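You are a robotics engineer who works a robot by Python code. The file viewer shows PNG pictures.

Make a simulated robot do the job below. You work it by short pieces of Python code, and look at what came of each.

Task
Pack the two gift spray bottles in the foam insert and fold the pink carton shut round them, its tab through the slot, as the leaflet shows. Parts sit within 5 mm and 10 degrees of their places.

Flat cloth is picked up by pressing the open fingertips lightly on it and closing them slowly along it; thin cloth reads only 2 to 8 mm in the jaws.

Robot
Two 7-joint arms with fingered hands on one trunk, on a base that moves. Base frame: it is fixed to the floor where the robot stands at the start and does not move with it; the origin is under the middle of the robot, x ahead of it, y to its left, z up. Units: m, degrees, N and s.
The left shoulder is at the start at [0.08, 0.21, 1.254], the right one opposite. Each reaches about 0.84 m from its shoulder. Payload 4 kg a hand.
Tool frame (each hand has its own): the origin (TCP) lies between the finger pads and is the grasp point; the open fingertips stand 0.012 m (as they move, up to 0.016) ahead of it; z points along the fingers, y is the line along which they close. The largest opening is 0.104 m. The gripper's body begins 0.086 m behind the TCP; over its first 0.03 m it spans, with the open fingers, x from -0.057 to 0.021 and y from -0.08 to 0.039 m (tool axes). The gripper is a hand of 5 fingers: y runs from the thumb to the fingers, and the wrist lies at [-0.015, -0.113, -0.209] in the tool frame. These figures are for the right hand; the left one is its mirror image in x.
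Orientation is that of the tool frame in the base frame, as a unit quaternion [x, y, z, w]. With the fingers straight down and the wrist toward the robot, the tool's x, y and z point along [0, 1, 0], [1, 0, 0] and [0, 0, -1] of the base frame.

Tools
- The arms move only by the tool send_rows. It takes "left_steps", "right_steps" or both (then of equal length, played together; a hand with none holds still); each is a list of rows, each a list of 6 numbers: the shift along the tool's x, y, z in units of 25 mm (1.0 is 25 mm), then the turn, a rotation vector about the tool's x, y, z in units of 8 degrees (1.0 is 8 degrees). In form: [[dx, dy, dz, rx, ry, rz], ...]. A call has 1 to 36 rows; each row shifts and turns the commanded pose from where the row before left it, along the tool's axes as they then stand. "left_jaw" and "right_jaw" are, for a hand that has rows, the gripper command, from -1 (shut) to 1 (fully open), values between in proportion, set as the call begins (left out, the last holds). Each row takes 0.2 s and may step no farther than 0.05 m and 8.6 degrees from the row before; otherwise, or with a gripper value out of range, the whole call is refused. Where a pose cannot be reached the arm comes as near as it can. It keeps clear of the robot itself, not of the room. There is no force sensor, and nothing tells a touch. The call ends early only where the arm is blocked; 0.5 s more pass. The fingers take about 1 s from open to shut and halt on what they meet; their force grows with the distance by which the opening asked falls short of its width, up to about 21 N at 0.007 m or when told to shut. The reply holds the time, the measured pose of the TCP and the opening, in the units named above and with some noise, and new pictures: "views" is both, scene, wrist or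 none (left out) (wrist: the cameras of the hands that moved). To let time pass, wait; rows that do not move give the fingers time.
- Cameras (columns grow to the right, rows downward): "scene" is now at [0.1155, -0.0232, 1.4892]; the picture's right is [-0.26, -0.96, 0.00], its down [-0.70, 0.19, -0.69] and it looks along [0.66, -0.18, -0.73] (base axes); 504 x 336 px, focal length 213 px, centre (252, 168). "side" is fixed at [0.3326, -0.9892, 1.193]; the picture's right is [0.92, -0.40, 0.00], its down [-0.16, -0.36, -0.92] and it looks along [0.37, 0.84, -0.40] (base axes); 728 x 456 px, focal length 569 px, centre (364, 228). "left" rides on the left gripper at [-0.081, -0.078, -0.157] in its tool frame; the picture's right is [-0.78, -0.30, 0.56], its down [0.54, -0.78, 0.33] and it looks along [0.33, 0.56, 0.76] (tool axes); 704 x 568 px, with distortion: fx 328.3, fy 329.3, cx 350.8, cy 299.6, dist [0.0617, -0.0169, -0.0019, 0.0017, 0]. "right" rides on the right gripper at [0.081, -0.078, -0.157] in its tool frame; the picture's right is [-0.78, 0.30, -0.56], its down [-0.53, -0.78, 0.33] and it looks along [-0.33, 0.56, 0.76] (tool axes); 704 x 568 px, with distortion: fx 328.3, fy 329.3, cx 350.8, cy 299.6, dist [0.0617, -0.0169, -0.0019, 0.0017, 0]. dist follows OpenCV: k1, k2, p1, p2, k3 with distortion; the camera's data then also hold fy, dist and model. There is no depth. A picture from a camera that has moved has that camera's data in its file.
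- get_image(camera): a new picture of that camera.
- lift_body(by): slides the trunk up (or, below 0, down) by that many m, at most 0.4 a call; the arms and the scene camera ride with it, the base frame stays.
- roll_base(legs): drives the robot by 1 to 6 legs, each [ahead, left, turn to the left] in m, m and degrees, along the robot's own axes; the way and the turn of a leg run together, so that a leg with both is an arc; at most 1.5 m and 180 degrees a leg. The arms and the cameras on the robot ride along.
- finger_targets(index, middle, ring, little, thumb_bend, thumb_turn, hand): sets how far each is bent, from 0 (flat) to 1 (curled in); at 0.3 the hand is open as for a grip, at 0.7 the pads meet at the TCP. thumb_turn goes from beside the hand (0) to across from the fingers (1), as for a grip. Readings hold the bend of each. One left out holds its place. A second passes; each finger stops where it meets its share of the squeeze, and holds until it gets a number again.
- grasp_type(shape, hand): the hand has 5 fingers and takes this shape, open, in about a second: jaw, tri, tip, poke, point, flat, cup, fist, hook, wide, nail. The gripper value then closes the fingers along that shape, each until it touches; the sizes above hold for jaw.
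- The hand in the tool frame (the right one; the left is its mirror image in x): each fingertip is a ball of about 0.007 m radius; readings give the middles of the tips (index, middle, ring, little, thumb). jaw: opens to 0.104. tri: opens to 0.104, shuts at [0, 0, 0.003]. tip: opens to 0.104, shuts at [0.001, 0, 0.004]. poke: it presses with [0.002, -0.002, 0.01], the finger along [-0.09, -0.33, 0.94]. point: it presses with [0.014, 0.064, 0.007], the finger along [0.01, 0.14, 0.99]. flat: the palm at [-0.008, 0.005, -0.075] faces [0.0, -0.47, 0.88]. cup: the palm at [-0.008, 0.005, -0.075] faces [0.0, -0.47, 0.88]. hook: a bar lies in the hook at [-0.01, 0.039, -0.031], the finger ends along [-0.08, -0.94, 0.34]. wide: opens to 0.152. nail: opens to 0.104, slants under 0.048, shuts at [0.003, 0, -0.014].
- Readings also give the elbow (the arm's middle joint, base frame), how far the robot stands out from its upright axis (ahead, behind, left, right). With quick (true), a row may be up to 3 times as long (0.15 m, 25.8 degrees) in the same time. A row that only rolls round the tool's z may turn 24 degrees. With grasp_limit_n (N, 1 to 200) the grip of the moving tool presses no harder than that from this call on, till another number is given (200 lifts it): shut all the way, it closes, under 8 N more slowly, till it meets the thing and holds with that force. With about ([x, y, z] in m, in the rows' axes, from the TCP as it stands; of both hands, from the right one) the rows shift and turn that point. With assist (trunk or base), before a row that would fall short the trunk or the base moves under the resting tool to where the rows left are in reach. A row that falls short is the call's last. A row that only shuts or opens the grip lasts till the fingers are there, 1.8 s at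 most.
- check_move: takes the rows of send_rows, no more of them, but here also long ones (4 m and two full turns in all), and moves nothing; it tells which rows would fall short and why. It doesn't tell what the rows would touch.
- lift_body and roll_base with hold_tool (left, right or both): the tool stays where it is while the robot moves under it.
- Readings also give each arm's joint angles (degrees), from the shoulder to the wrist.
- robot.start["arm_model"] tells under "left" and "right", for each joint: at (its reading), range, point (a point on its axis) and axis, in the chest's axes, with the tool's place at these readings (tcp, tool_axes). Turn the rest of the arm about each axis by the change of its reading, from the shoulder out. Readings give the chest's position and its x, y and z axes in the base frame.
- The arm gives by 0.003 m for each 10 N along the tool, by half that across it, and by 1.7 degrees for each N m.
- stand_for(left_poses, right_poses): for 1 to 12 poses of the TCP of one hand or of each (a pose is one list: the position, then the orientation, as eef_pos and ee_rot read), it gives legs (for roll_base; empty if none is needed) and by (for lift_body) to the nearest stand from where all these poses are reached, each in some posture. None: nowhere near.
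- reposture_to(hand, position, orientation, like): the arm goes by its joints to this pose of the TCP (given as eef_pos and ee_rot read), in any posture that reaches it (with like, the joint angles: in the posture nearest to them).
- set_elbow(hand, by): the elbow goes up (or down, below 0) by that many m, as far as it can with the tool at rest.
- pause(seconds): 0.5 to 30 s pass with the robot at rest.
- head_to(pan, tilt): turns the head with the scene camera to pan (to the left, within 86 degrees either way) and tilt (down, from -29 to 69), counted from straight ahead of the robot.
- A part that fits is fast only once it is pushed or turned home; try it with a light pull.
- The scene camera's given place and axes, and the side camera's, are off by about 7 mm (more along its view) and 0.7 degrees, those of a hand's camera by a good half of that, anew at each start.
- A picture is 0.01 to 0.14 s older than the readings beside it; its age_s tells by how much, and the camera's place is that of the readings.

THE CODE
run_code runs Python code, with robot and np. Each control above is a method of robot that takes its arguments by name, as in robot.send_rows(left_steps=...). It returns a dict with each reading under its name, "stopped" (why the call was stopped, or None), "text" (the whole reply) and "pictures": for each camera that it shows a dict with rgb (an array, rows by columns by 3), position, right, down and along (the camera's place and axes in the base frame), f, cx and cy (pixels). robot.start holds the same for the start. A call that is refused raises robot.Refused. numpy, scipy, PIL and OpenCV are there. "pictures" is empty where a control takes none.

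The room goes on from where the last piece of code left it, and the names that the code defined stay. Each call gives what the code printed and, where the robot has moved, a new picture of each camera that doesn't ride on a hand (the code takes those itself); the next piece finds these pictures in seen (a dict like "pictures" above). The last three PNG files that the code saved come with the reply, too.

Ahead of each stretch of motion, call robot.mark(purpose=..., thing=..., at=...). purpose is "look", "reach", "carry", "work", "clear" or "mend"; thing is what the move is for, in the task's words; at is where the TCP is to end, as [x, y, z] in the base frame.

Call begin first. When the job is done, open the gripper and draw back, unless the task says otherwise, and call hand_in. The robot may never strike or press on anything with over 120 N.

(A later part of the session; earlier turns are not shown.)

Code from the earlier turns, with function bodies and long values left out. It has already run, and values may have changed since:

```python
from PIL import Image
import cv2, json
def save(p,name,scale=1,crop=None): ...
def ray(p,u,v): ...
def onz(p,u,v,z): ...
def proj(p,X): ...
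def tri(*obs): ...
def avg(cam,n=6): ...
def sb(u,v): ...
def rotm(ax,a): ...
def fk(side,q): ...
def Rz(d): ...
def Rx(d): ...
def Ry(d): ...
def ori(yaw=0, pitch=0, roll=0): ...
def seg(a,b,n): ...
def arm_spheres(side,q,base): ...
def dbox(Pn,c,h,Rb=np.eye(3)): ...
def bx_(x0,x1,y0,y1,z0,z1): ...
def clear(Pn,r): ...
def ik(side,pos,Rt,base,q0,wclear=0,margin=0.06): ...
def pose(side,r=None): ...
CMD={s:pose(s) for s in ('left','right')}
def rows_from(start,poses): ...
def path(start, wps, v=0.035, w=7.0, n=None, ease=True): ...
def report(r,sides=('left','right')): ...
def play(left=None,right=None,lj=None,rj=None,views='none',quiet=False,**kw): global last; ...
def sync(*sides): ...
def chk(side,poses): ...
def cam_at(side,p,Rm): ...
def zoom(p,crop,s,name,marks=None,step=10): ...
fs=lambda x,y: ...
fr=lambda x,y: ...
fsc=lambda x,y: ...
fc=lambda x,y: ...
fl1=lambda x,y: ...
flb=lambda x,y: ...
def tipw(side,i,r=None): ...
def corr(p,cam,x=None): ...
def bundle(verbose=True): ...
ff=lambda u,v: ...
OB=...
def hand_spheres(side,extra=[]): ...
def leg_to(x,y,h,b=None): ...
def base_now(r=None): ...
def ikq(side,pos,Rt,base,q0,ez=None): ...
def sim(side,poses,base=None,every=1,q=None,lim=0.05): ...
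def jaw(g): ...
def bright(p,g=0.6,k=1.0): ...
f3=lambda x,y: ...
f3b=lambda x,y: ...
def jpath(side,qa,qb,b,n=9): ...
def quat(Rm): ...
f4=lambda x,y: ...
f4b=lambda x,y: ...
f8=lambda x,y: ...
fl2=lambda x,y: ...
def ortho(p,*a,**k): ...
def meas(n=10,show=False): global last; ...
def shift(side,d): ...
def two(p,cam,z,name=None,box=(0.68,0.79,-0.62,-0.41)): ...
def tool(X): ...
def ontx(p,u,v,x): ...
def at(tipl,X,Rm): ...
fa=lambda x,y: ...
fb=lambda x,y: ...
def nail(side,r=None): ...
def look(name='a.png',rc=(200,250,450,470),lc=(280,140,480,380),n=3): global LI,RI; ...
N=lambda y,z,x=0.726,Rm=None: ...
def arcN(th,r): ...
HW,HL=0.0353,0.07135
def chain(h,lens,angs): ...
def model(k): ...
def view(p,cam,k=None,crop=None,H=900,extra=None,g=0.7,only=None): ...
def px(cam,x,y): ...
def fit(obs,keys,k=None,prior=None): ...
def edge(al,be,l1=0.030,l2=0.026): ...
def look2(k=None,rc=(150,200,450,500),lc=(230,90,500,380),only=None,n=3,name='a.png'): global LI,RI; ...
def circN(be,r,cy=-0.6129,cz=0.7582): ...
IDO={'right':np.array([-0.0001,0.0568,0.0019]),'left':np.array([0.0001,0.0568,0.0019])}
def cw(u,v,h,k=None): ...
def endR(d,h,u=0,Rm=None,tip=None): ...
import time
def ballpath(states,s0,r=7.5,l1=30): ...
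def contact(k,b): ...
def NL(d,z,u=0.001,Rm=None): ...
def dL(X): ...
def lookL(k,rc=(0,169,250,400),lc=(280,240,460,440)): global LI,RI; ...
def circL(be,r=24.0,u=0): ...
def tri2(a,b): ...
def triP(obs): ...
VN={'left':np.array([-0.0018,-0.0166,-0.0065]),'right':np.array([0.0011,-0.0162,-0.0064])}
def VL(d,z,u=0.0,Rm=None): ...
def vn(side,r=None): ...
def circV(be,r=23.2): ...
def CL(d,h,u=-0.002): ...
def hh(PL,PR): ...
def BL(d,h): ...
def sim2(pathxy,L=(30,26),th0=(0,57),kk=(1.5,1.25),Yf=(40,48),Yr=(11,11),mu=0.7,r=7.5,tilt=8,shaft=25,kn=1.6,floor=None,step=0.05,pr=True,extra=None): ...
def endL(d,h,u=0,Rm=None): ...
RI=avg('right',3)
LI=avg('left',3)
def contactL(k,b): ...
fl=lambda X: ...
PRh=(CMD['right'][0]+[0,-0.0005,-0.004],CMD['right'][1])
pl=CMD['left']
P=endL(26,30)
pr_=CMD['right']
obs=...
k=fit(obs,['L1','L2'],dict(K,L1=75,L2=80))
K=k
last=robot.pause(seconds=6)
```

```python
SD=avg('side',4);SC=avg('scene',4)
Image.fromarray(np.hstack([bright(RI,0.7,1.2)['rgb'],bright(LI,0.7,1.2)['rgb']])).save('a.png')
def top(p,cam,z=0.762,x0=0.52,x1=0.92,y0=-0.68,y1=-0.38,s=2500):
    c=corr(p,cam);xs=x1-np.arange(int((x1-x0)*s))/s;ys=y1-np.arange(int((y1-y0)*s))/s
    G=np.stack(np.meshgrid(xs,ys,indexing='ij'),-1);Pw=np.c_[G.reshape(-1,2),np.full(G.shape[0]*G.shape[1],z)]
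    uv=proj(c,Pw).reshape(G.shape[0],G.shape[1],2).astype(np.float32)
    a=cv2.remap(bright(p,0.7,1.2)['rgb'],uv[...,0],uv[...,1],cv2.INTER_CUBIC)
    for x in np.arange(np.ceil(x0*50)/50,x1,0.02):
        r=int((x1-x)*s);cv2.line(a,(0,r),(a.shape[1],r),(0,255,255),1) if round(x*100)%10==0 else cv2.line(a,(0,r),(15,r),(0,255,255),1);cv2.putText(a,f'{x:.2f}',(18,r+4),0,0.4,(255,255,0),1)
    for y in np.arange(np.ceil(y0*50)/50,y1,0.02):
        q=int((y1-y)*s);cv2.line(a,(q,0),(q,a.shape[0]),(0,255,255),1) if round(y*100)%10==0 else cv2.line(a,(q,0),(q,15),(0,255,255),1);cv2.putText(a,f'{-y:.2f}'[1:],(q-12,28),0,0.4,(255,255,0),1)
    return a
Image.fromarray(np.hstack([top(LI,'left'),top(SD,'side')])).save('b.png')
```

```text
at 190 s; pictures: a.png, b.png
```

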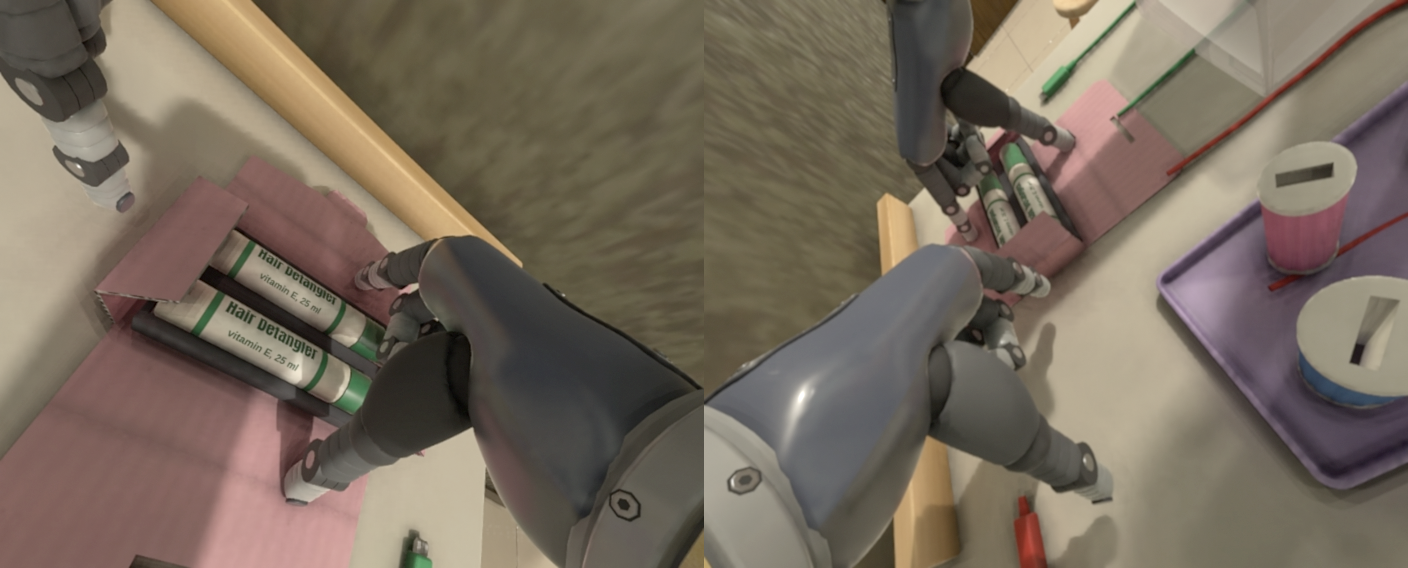

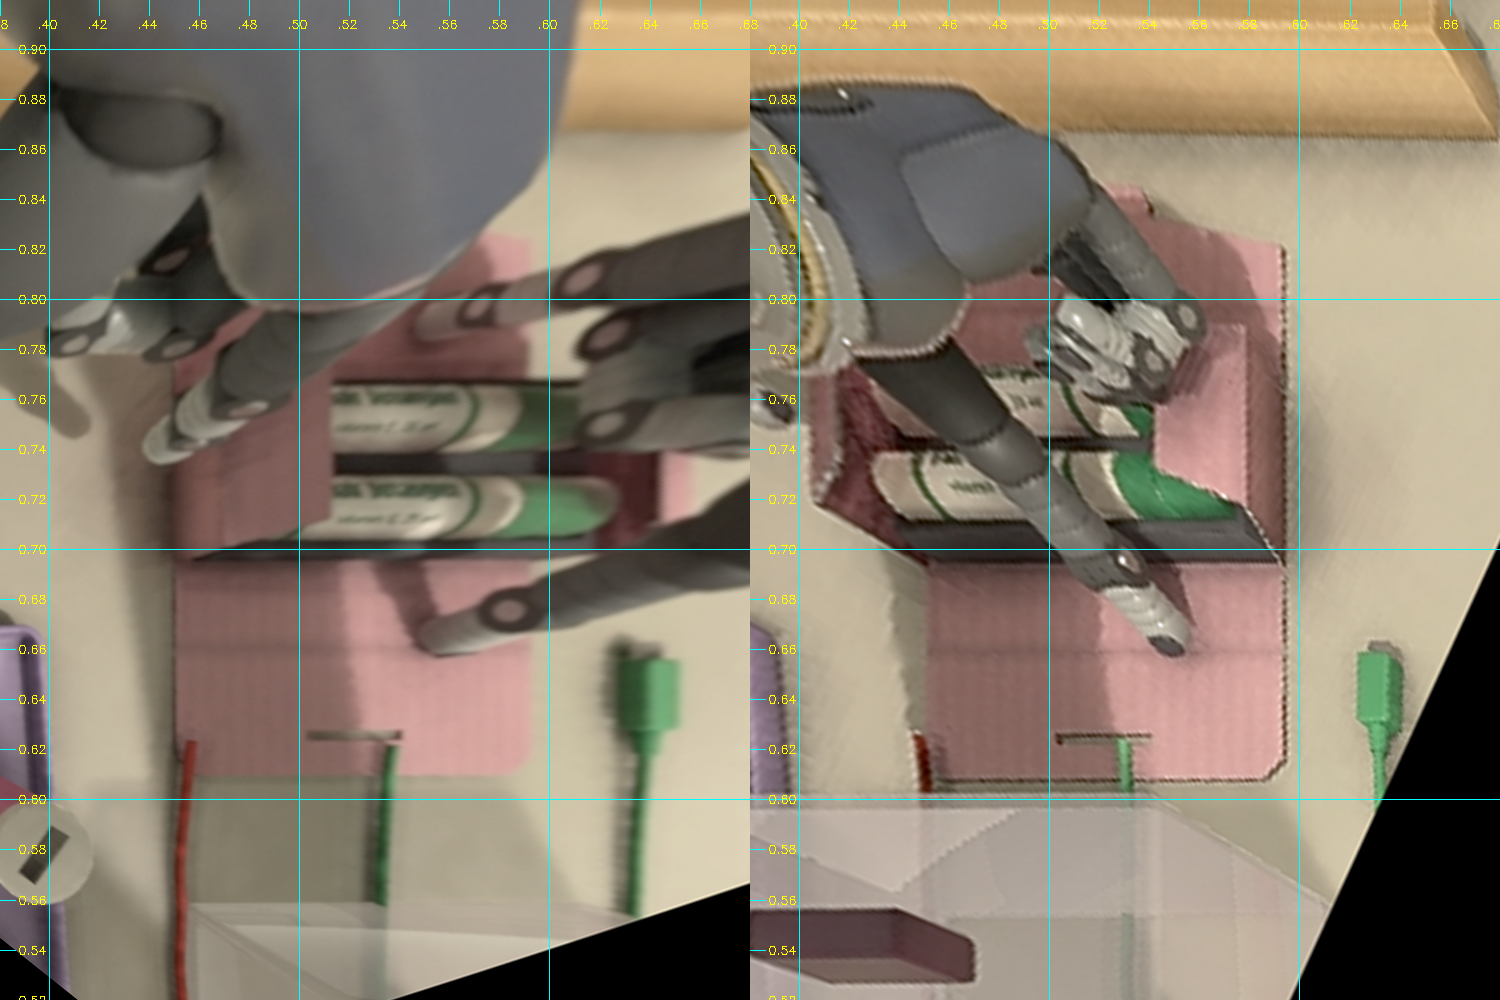

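```python
K2=dict(K,x=K['x']+0.02)
RS=ori(K['yaw'],7,0)
def VR(d,h,v=0.0115,Rm=None,k=None): return at(VN['right'],cw(-HW-d*1e-3,v,h*1e-3,k),RS if Rm is None else Rm)
OB['cover']=(np.array([0.5005,-0.5375,0.788]),np.array([0.0605,0.1025,0.038]),np.eye(3))
OB['fence']=(np.array([0.884,-0.49,0.7725]),np.array([0.017,0.185,0.0225]),np.eye(3))
for d,h in ((90,-2.8),(79,-2.8),(32,48),(8,42)):
    sim('right',[VR(d,h,k=K2)],None,1,lim=0.04)
RLh=ori(-93,-1.5,12)
PLh=at(IDO['left'],cw(0.088,0.018,0.004,K2),RLh)
sim('left',[PLh],None,1,lim=0.05)
print(PLh[0]+RLh@np.array(last['left_fingertips'][4]))
for d,h in ((90,-2.8),(32,48),(8,42)): print(hh(PLh,VR(d,h,k=K2)))
print(hh(PLh,(CMD['right'][0]+[0.02,0,0],CMD['right'][1])))
```

```text
0 [ 0.6402 -0.5107  0.7534] [ 37. -18. -34. 103.  -8. -44.  -3.] elb [ 0.2  -0.51  0.94] 0.0 0.0 {'table': 0.013, 'cover': 0.004, 'handle': 0.007}
0 [ 0.6512 -0.5107  0.7534] [ 38. -16. -36. 101.  -8. -45.  -1.] elb [ 0.21 -0.52  0.94] 0.0 0.0 {'table': 0.013, 'cover': 0.015, 'handle': 0.016}
0 [ 0.6982 -0.5109  0.8042] [ 40.  -2. -46. 102.  -7. -58.   9.] elb [ 0.27 -0.56  0.92] 0.0 0.0 {}
0 [ 0.7222 -0.511   0.7982] [ 39.   5. -47.  97.  -6. -57.  13.] elb [ 0.3  -0.58  0.92] 0.0 0.0 {}
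0 [ 0.8461 -0.4463  0.7697] [-22.  66.   4.   3.  36. -51. -98.] elb [ 0.53 -0.24  1.08] 0.016 2.0 {'table': 0.044, 'fence': 0.039}
[ 0.8503 -0.3879  0.7693]
(np.float64(0.1331), array([-0.01 ,  0.024, -0.072]), np.float64(0.012), array([ 0.005,  0.042, -0.03 ]), np.float64(0.009))
(np.float64(0.0699), array([-0.01 ,  0.024, -0.072]), np.float64(0.012), array([ 0.005,  0.042, -0.03 ]), np.float64(0.009))
(np.float64(0.0486), array([-0.01 ,  0.024, -0.072]), np.float64(0.012), array([ 0.005,  0.042, -0.03 ]), np.float64(0.009))
(np.float64(0.0638), array([-0.01 ,  0.024, -0.072]), np.float64(0.012), array([ 0.01 ,  0.024, -0.072]), np.float64(0.012))
at 190 s; pictures: none, as the robot has not moved
```

```python
OB['handle']=(np.array([0.501,-0.53,0.805]),np.array([0.008,0.035,0.055]),np.eye(3))
RS=ori(K['yaw'],6,0)
for d,h in ((88,4),(88,-2.8)):
    sim('right',[VR(d,h,k=K2)],None,1,lim=0.04)
for yw in (-55,-62,-70):
    RLh=ori(yw,-2.5,0)
    PLh=at(IDO['left'],cw(0.086,0.02,0.004,K2),RLh)
    sim('left',[PLh],None,1,lim=0.05)
    print('  thumb',(PLh[0]+RLh@np.array(last['left_fingertips'][4])).round(3),[hh(PLh,VR(d,h,k=K2))[0] for d,h in ((88,-2.8),(58,44),(32,50),(8,42))],hh(PLh,(CMD['right'][0]+[0.02,0,0],CMD['right'][1]))[0])
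```

```text
0 [ 0.6421 -0.5107  0.7599] [ 38. -17. -35. 104.  -8. -47.  -2.] elb [ 0.21 -0.51  0.94] 0.0 0.0 {'table': 0.019, 'cover': 0.008, 'handle': 0.021}
0 [ 0.6421 -0.5107  0.7531] [ 38. -17. -35. 102.  -8. -46.  -2.] elb [ 0.21 -0.51  0.94] 0.0 0.0 {'table': 0.012, 'cover': 0.007, 'handle': 0.017}
0 [ 0.8072 -0.4504  0.7693] [-23.  52. -11.  27.  29. -50. -38.] elb [ 0.49 -0.22  1.02] 0.0 0.0 {'table': 0.04, 'fence': 0.044}
  thumb [ 0.774 -0.402  0.77 ] [np.float64(0.0897), np.float64(0.0472), np.float64(0.0362), np.float64(0.0241)] -0.0067
0 [ 0.8137 -0.4474  0.7693] [-23.  57. -11.  18.  36. -50. -51.] elb [ 0.51 -0.22  1.04] 0.0 0.0 {'table': 0.04, 'fence': 0.042}
  thumb [ 0.787 -0.395  0.77 ] [np.float64(0.1012), np.float64(0.061), np.float64(0.053), np.float64(0.0323)] 0.0111
0 [ 0.8215 -0.445   0.7693] [-23.  65.  -8.   3.  42. -49. -67.] elb [ 0.53 -0.23  1.08] 0.002 0.3 {'table': 0.04, 'fence': 0.041}
  thumb [ 0.802 -0.39   0.77 ] [np.float64(0.1159), np.float64(0.0777), np.float64(0.0695), np.float64(0.047)] 0.0317
at 190 s; pictures: none, as the robot has not moved
```

```python
pr_=CMD['right'];P=(pr_[0]+[0.0205,0,-0.0012],pr_[1])
robot.mark(purpose='carry',thing='pink carton (slide it clear of the cables)',at=list(map(float,P[0])))
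play(right=[(pr_[0]+[0.001,0,-0.0012],pr_[1])]+path((pr_[0]+[0.001,0,-0.0012],pr_[1]),[P],n=4))
time.sleep(0.3)
RI=avg('right',3);LI=avg('left',3);SD=avg('side',3)
Image.fromarray(np.hstack([view(RI,'right',K2,(60,100,460,480),H=800),view(LI,'left',K2,(200,50,500,350),H=800)])).save('a.png')
Image.fromarray(view(SD,'side',K2,(400,270,640,440),H=800)).save('b.png')
```

```text
t 191.9 stopped None
right [ 0.7473 -0.5526  0.7699] err [-0.7  0.9  3.3] [ 0.1 -0.2  0.2] gap 0.109 q [41.0, 15.1, -47.3, 86.2, 4.2, -59.7, 11.6]
right crop (60, 100, 460, 480) scale 2.105
left crop (200, 50, 500, 350) scale 2.667
side crop (400, 270, 640, 440) scale 4.706
at 192 s; pictures: scene, side, a.png, b.png
```

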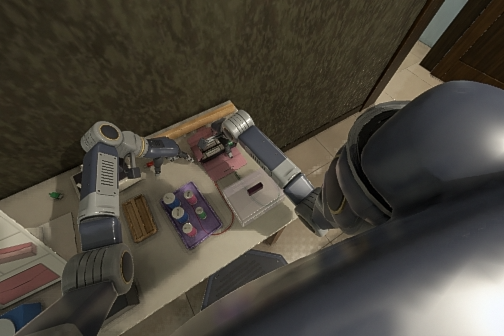

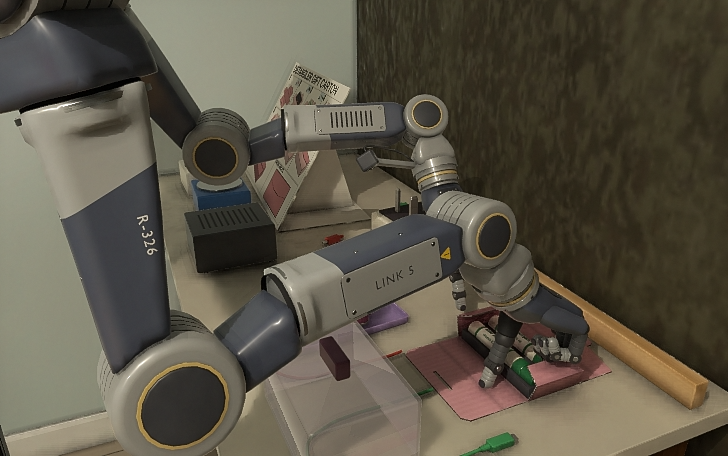

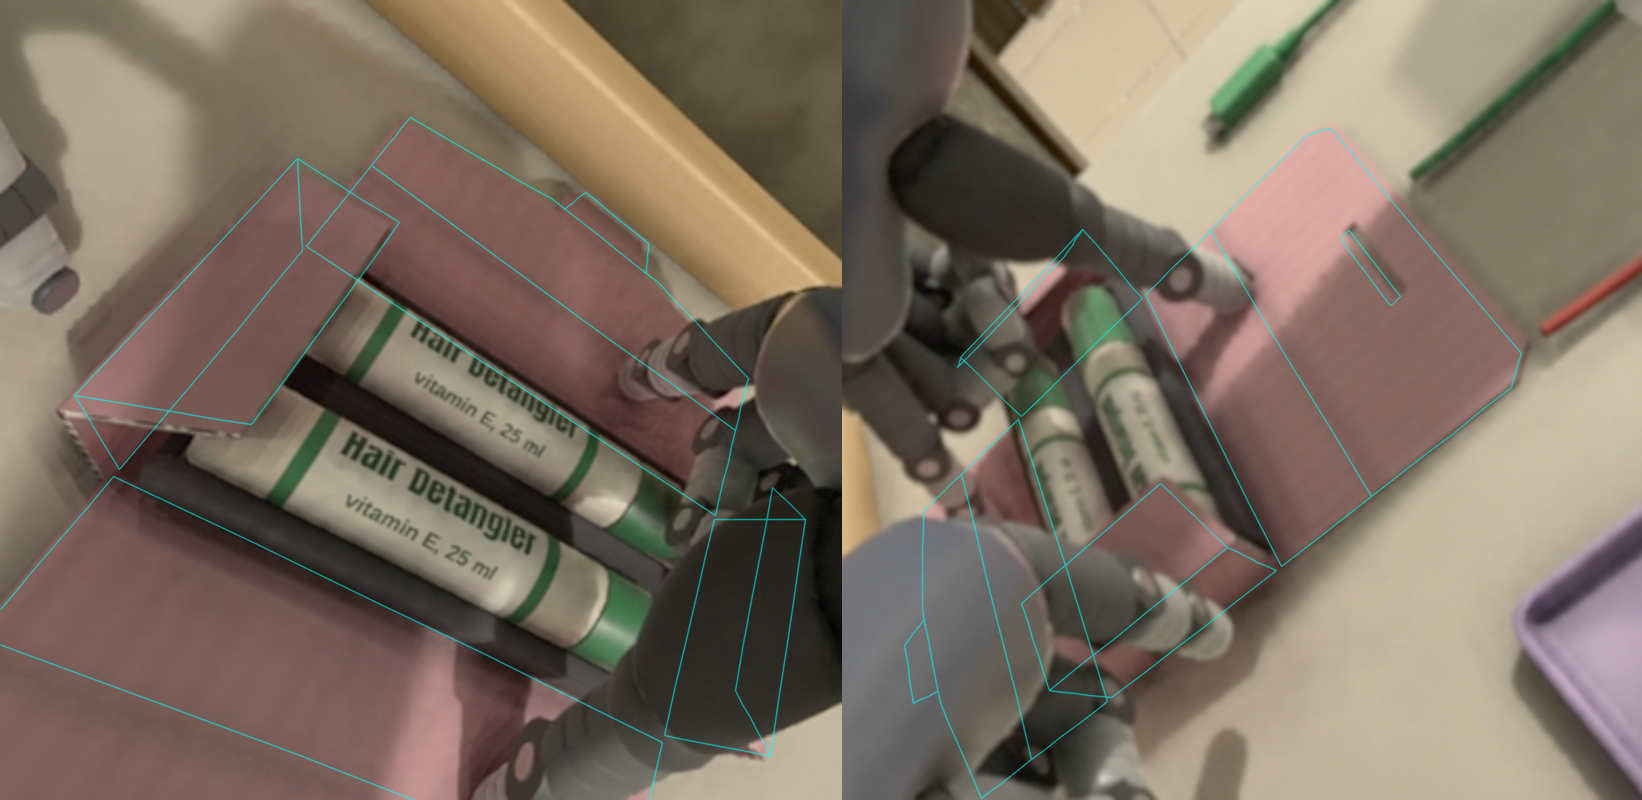

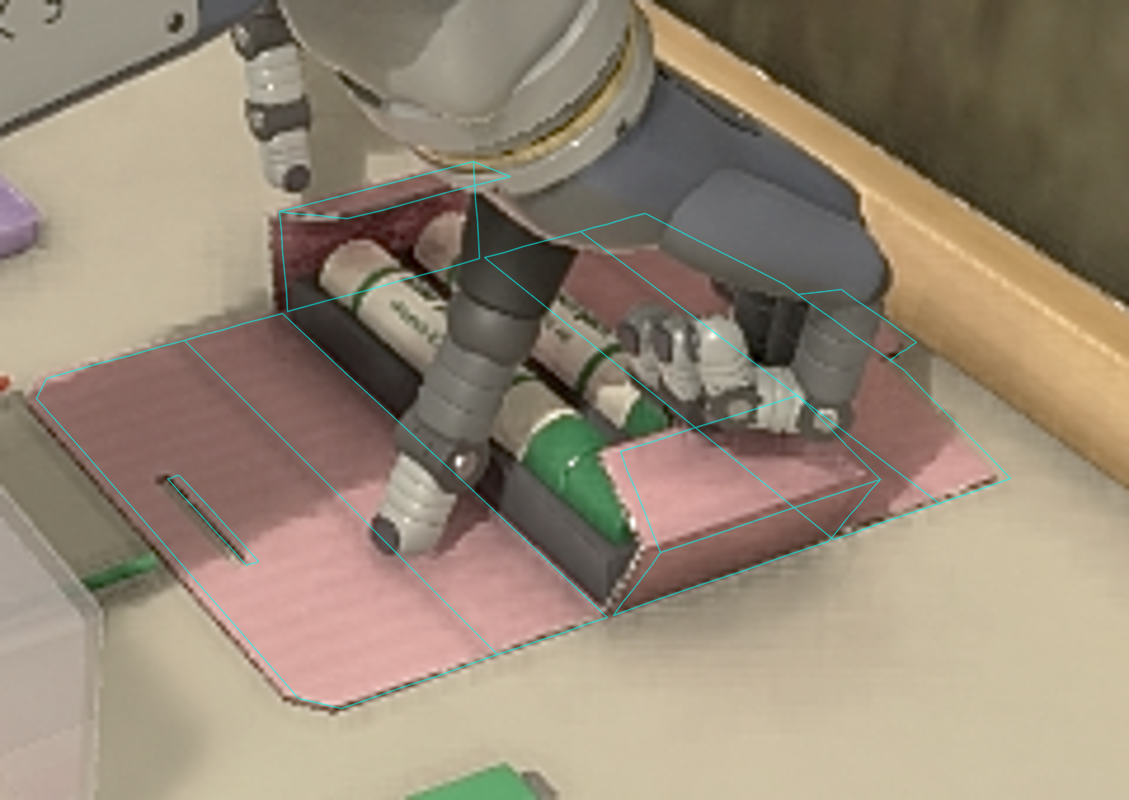

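```python
pr_=CMD['right'];P1=(pr_[0]+[0.004,0,0],pr_[1])
K2=dict(K,x=K['x']+0.021)
wpR=[(P1[0]+[-0.001,0.003,0.02],pr_[1]),(np.array([0.715,-0.53,0.802]),ori(K['yaw'],2,0)),VR(84,22,k=K2),VR(89,5,k=K2)]
rowsR=path(pr_,[P1],n=2)+path(P1,wpR,v=0.02)
RLh=ori(-62,-2.5,0)
pl=CMD['left']
wpL=[(pl[0]+[0.015,0.004,0.02],ori(-86,-2,0)),at(IDO['left'],cw(0.07,0.06,0.052,K2),ori(-68,-2.5,0)),at(IDO['left'],cw(0.083,0.02,0.022,K2),RLh)]
rowsL=path(pl,wpL,v=0.02);rowsL=[pl]*(len(rowsR)-len(rowsL)+1)+rowsL
print(len(rowsR),len(rowsL))
print([hh(a,b)[0] for a,b in zip(rowsL,rowsR+[rowsR[-1]]*3)])
sim('left',rowsL,None,3,lim=0.03);sim('right',rowsR,None,3,lim=0.03)
print([ (dL(p+Rm@IDO['left']),dL(p+Rm@np.array([0.01,0.028,-0.021]))) for p,Rm in rowsL[3:]])
```

```text
12 13
[np.float64(0.0742), np.float64(0.0733), np.float64(0.0787), np.float64(0.086), np.float64(0.0934), np.float64(0.1067), np.float64(0.0976), np.float64(0.0965), np.float64(0.1048), np.float64(0.1146), np.float64(0.1167), np.float64(0.1152), np.float64(0.1082)]
0 [ 0.7378 -0.3664  0.7943] [-11.  43. -11.  48.  42. -81. -77.] elb [ 0.47 -0.17  0.99] 0.0 0.0 {}
3 [ 0.7378 -0.3664  0.7943] [-11.  43. -11.  48.  42. -81. -77.] elb [ 0.47 -0.17  0.99] 0.0 0.0 {}
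6 [ 0.7715 -0.3699  0.8161] [-12.  46. -10.  47.  39. -77. -66.] elb [ 0.48 -0.17  1.  ] 0.0 0.0 {}
9 [ 0.8072 -0.4144  0.8151] [-18.  52. -10.  36.  34. -65. -52.] elb [ 0.5  -0.2   1.02] 0.0 0.0 {}
12 [ 0.8117 -0.4474  0.7873] [-22.  55. -10.  25.  33. -54. -48.] elb [ 0.5  -0.22  1.03] 0.0 0.0 {}
0 [ 0.75   -0.5535  0.7666] [ 40.  16. -47.  84.   4. -59.  12.] elb [ 0.34 -0.62  0.93] 0.0 0.0 {'table': 0.023}
3 [ 0.7489 -0.5484  0.7904] [ 39.  17. -47.  88.   5. -63.  13.] elb [ 0.35 -0.62  0.93] 0.0 0.0 {}
6 [ 0.6979 -0.5238  0.8003] [ 43.   3. -48. 101.  -3. -63.   8.] elb [ 0.29 -0.57  0.92] 0.0 0.0 {}
9 [ 0.6481 -0.5107  0.7792] [ 42. -16. -40. 106.  -8. -51.  -2.] elb [ 0.22 -0.51  0.93] 0.0 0.0 {'cover': 0.019}
11 [ 0.6421 -0.5107  0.7609] [ 42. -18. -38. 104.  -8. -47.  -4.] elb [ 0.21 -0.5   0.94] 0.0 0.0 {'table': 0.02, 'cover': 0.009, 'handle': 0.022}
[((26.0, 30.0), (54.9, 54.0)), ((28.4, 39.6), (57.9, 63.7)), ((29.3, 49.8), (59.9, 74.0)), ((22.1, 51.1), (53.8, 75.4)), ((8.5, 51.8), (41.0, 76.2)), ((-6.4, 52.0), (26.7, 76.5)), ((-19.8, 49.7), (13.6, 74.2)), ((-34.2, 39.0), (-0.8, 63.5)), ((-45.7, 27.6), (-12.2, 52.1)), ((-51.3, 22.0), (-17.7, 46.5))]
at 192 s; pictures: none, as the robot has not moved
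```

```python
Pup=(P1[0]+[-0.004,0.004,0.034],pr_[1])
robot.mark(purpose='carry',thing='pink carton (slide it clear of the cables)',at=list(map(float,P1[0])))
play(right=path(pr_,[P1],n=2)+[(P1[0]+[0,0,0.012],pr_[1]),Pup],quiet=True)
wpR=[(np.array([0.715,-0.53,0.802]),ori(K['yaw'],2,0)),VR(84,22,k=K2),VR(89,5,k=K2)]
rowsR=path(Pup,wpR,v=0.018);rowsL=path(pl,wpL,v=0.02)
print(len(rowsR),len(rowsL),min(hh(a,b)[0] for a,b in zip(rowsL,rowsR+[rowsR[-1]]*5)))
robot.mark(purpose='reach',thing='pink carton: near lid with the slot',at=list(map(float,wpR[-1][0])))
play(right=rowsR,left=rowsL,rj=jaw(0.03))
print(last['right_fingertips'][0],last['right_fingertips'][4],last['left_fingertips'][0],last['left_fingertips'][4])
time.sleep(0.3)
def look3(k,rc=None,lc=None,sc=(380,270,640,440)):
    global RI,LI,SD
    RI=avg('right',3);LI=avg('left',3);SD=avg('side',3)
    a=view(RI,'right',k,rc,H=850);print('left starts at',a.shape[1])
    Image.fromarray(np.hstack([a,view(LI,'left',k,lc,H=850)])).save('a.png')
    Image.fromarray(view(SD,'side',k,sc,H=800)).save('b.png')
look3(K2)
```

```text
9 9 0.0877
t 195.4 stopped None
left [ 0.812  -0.4486  0.7877] err [ 0.3 -1.2  0.4] [-0.1 -0.2  0. ] gap 0.1028 q [-22.4, 54.6, -9.3, 26.8, 32.6, -54.8, -47.3]
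right [ 0.6405 -0.5104  0.7598] err [-1.6  0.3 -1.1] [-0.2 -0.3  0. ] gap 0.0306 q [45.1, -19.5, -39.3, 104.7, -7.7, -46.3, -6.8]
[0.0022, 0.0228, -0.0142] [0.0016, -0.0229, -0.0153] [-0.0061, 0.0575, 0.003] [0.0007, -0.0585, 0.0021]
right crop (233, 116, 506, 449) scale 2.553
left starts at 696
left crop (301, 39, 704, 395) scale 2.388
side crop (380, 270, 640, 440) scale 4.706
at 195 s; pictures: scene, side, a.png, b.png
```

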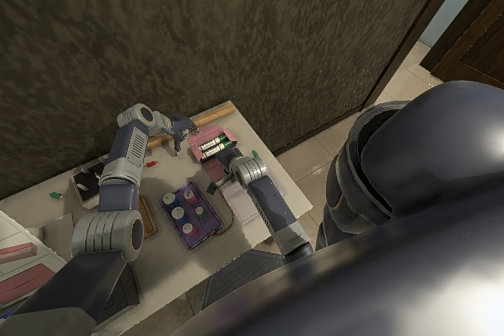

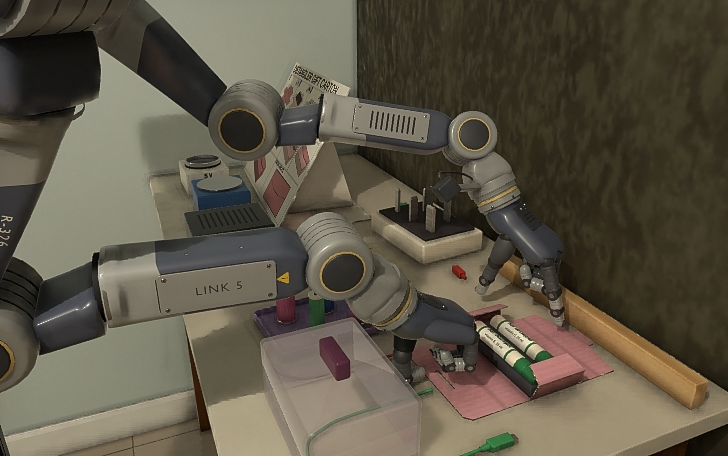

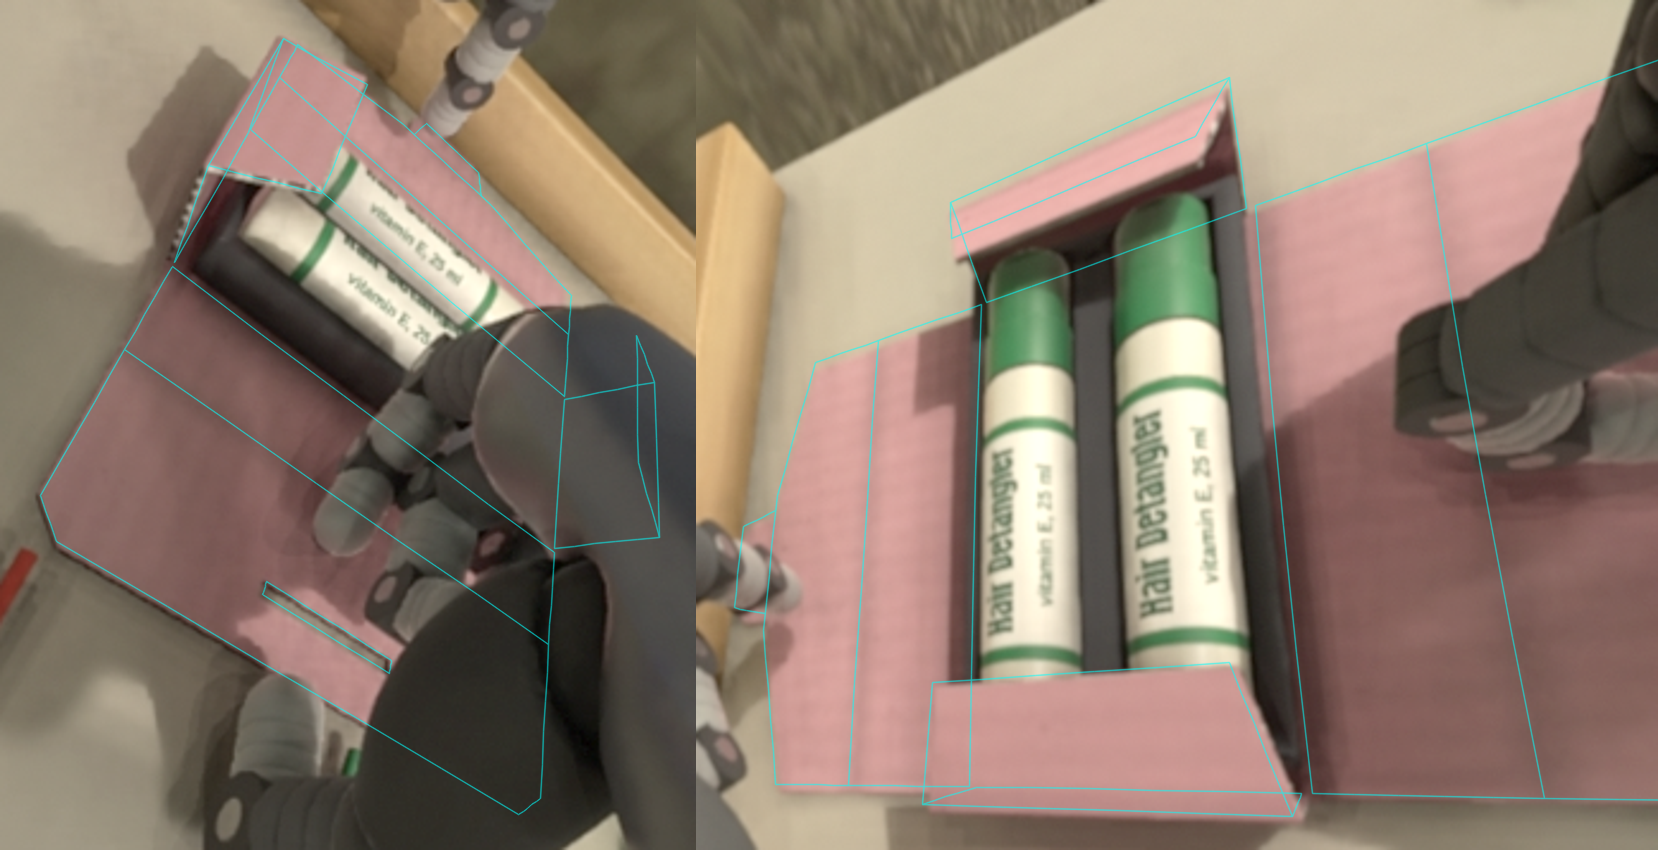

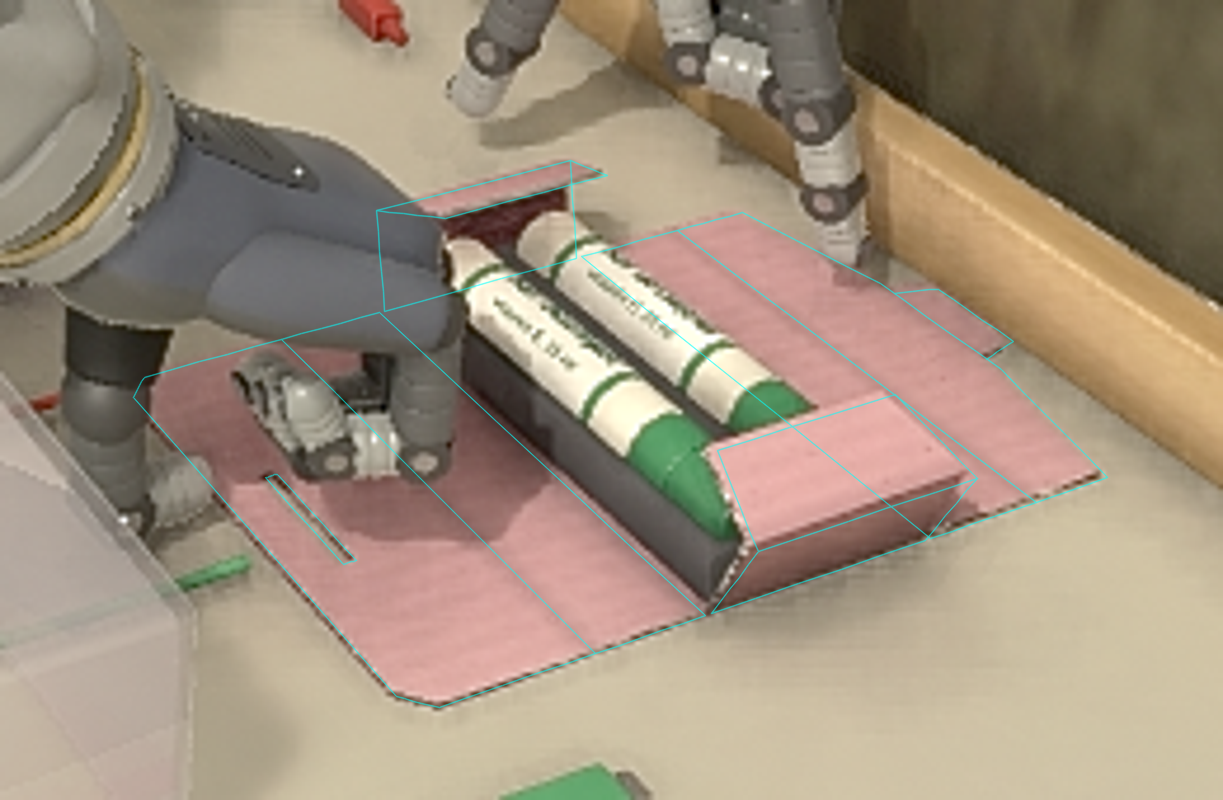

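```python
obs=[('N2r',px('side',437,708)),('F2r',px('side',1099,475)),('R0n',px('side',709,611)),('R1n',px('side',750,547)),('R2n',px('side',705,447)),('R1f',px('side',965,476)),('N2l',px('right',40,496)),('N3l',px('right',57,544)),('N0l',px('right',172,266)),('R1n',px('left',532,92)),('R2n',px('left',504,162)),('R2f',px('left',261,260)),('N0r',px('left',560,206))]
K=fit(obs,['x','y','yaw','R1','R2'],K2)
def dN(X): return round(float((-(Rz(-K['yaw'])@(np.array(X)-[K['x'],K['y'],0]))[0]-HW)*1e3),1),round(float((X[2]-K['z'])*1e3),1)
print(dN(vn('right')))
PLh=at(IDO['left'],cw(0.083,0.02,0.0025),RLh)
rowsR=path(CMD['right'],[VR(88,0),VR(86.5,-2.4)],n=4)+[VR(d,-2.4) for d in (84.5,82.3,80.2,78.3)]
robot.mark(purpose='work',thing='pink carton: near lid with the slot',at=list(map(float,rowsR[-1][0])))
play(right=rowsR,left=path(CMD['left'],[PLh],n=4))
print(dN(vn('right')),last['right_fingertips'][0],last['right_fingertips'][4],tipw('right',0),tipw('right',4),tipw('left',0),tipw('left',4))
time.sleep(0.3)
look3(K,rc=(250,280,450,470),sc=(390,340,470,400))
```

```text
{'x': 0.7493, 'y': -0.5209, 'yaw': 0.0192, 'R1': 71.5979, 'R2': 92.5398} res px [ 0.3 -0.3  1.2  0.   0.1  0.3 -0.1 -1.6 -0.4  0.4  0.5 -2.1 -0.6  0.3 -0.9 -0.2 -0.9  0.2  0.3 -3.4 -0.7  0.1 -1.   0.3 -0.5  0.2]
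(90.3, 3.8)
t 197.5 stopped None
left [ 0.8133 -0.4452  0.7717] err [2.  1.3 3.9] [-0.6 -0.5  0. ] gap 0.1043 q [-22.7, 55.2, -8.4, 22.0, 34.2, -51.2, -50.7]
right [ 0.6501 -0.5111  0.7558] err [-2.4 -0.5  2.3] [-0.2 -0.1 -0. ] gap 0.0309 q [45.6, -16.8, -41.1, 102.1, -8.1, -46.2, -4.4]
(80.7, -0.2) [0.0022, 0.0228, -0.0142] [0.0007, -0.024, -0.0146] [ 0.6713 -0.5089  0.7723] [ 0.6247 -0.5102  0.7678] [ 0.8356 -0.5014  0.7675] [ 0.7864 -0.3932  0.7714]
right crop (250, 280, 450, 470) scale 4.474
left starts at 894
left crop (290, 4, 704, 389) scale 2.208
side crop (390, 340, 470, 400) scale 13.333
at 197 s; pictures: scene, side, a.png, b.png
```

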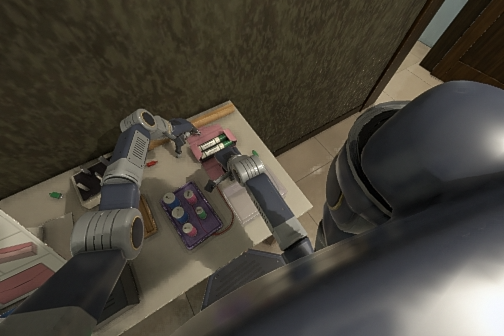

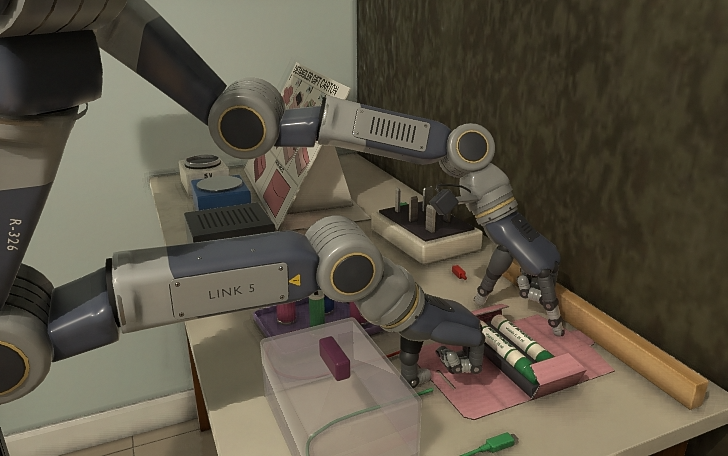

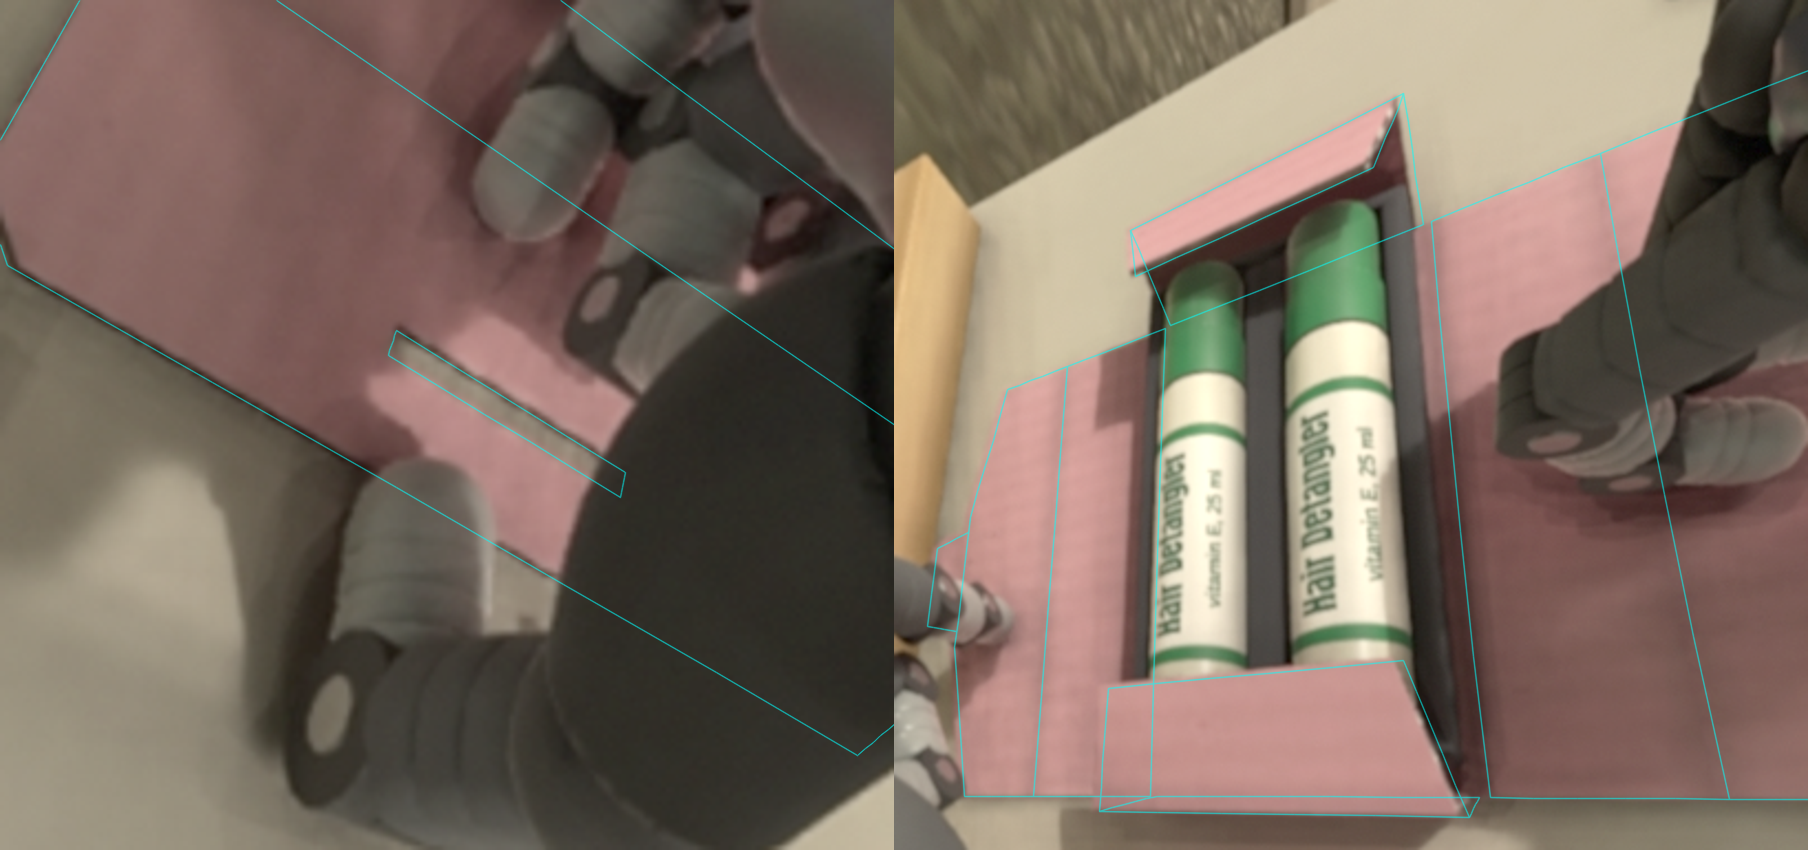

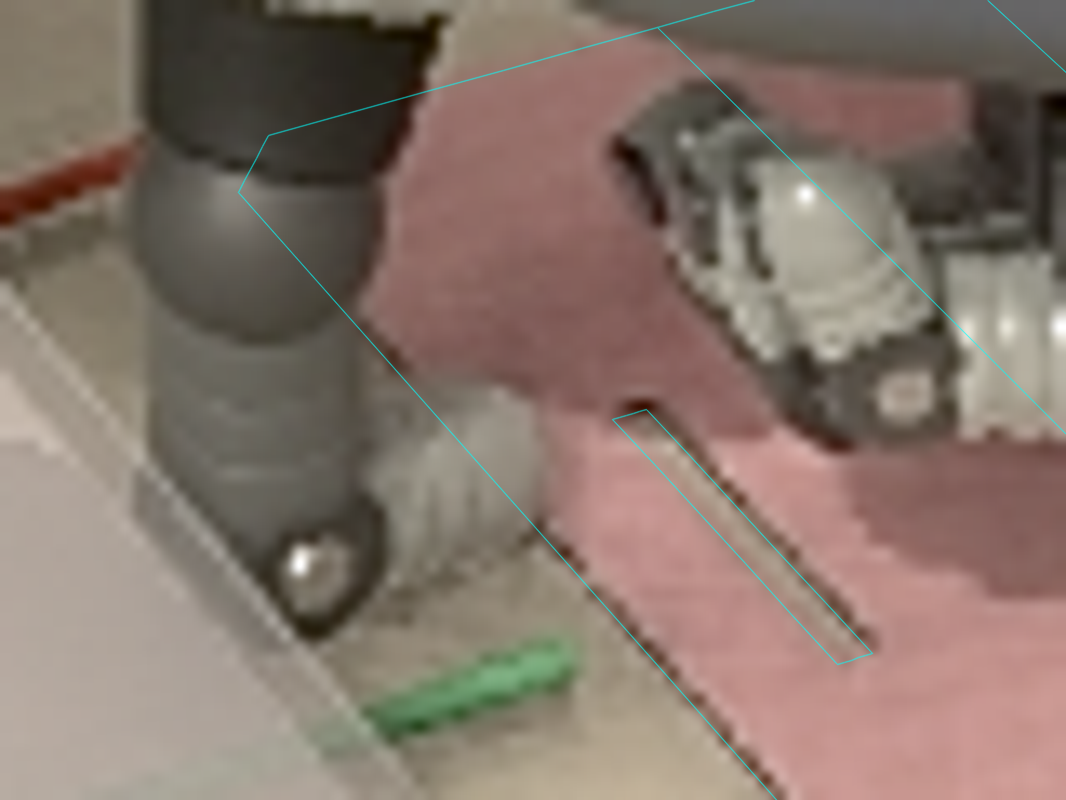

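```python
def circR(be,r=47.4): return VR(30.1+r*np.cos(np.radians(be)),-1.2+r*np.sin(np.radians(be)))
rowsR=[circR(b) for b in (1.2,3.5,7,12,18,25,31)]
robot.mark(purpose='work',thing='pink carton: near lid with the slot',at=list(map(float,rowsR[-1][0])))
play(right=rowsR)
print(dN(vn('right')),last['right_fingertips'][0],last['right_fingertips'][4],tipw('right',4))
time.sleep(0.3)
look3(dict(K,N2=30),rc=(220,200,520,500),sc=(380,300,560,430))
```

```text
t 199.4 stopped None
right [ 0.6555 -0.5095  0.7801] err [-4.6  1.1  1. ] [-0.1  0.1 -0. ] gap 0.0321 q [45.5, -14.4, -43.3, 105.3, -8.7, -51.7, -1.9]
(75.3, 24.2) [0.0022, 0.0228, -0.0142] [0.0014, -0.0249, -0.0153] [ 0.6292 -0.508   0.7928]
right crop (220, 200, 520, 500) scale 2.833
left starts at 850
left crop (287, 0, 704, 387) scale 2.196
side crop (380, 300, 560, 430) scale 6.154
at 199 s; pictures: scene, side, a.png, b.png
```

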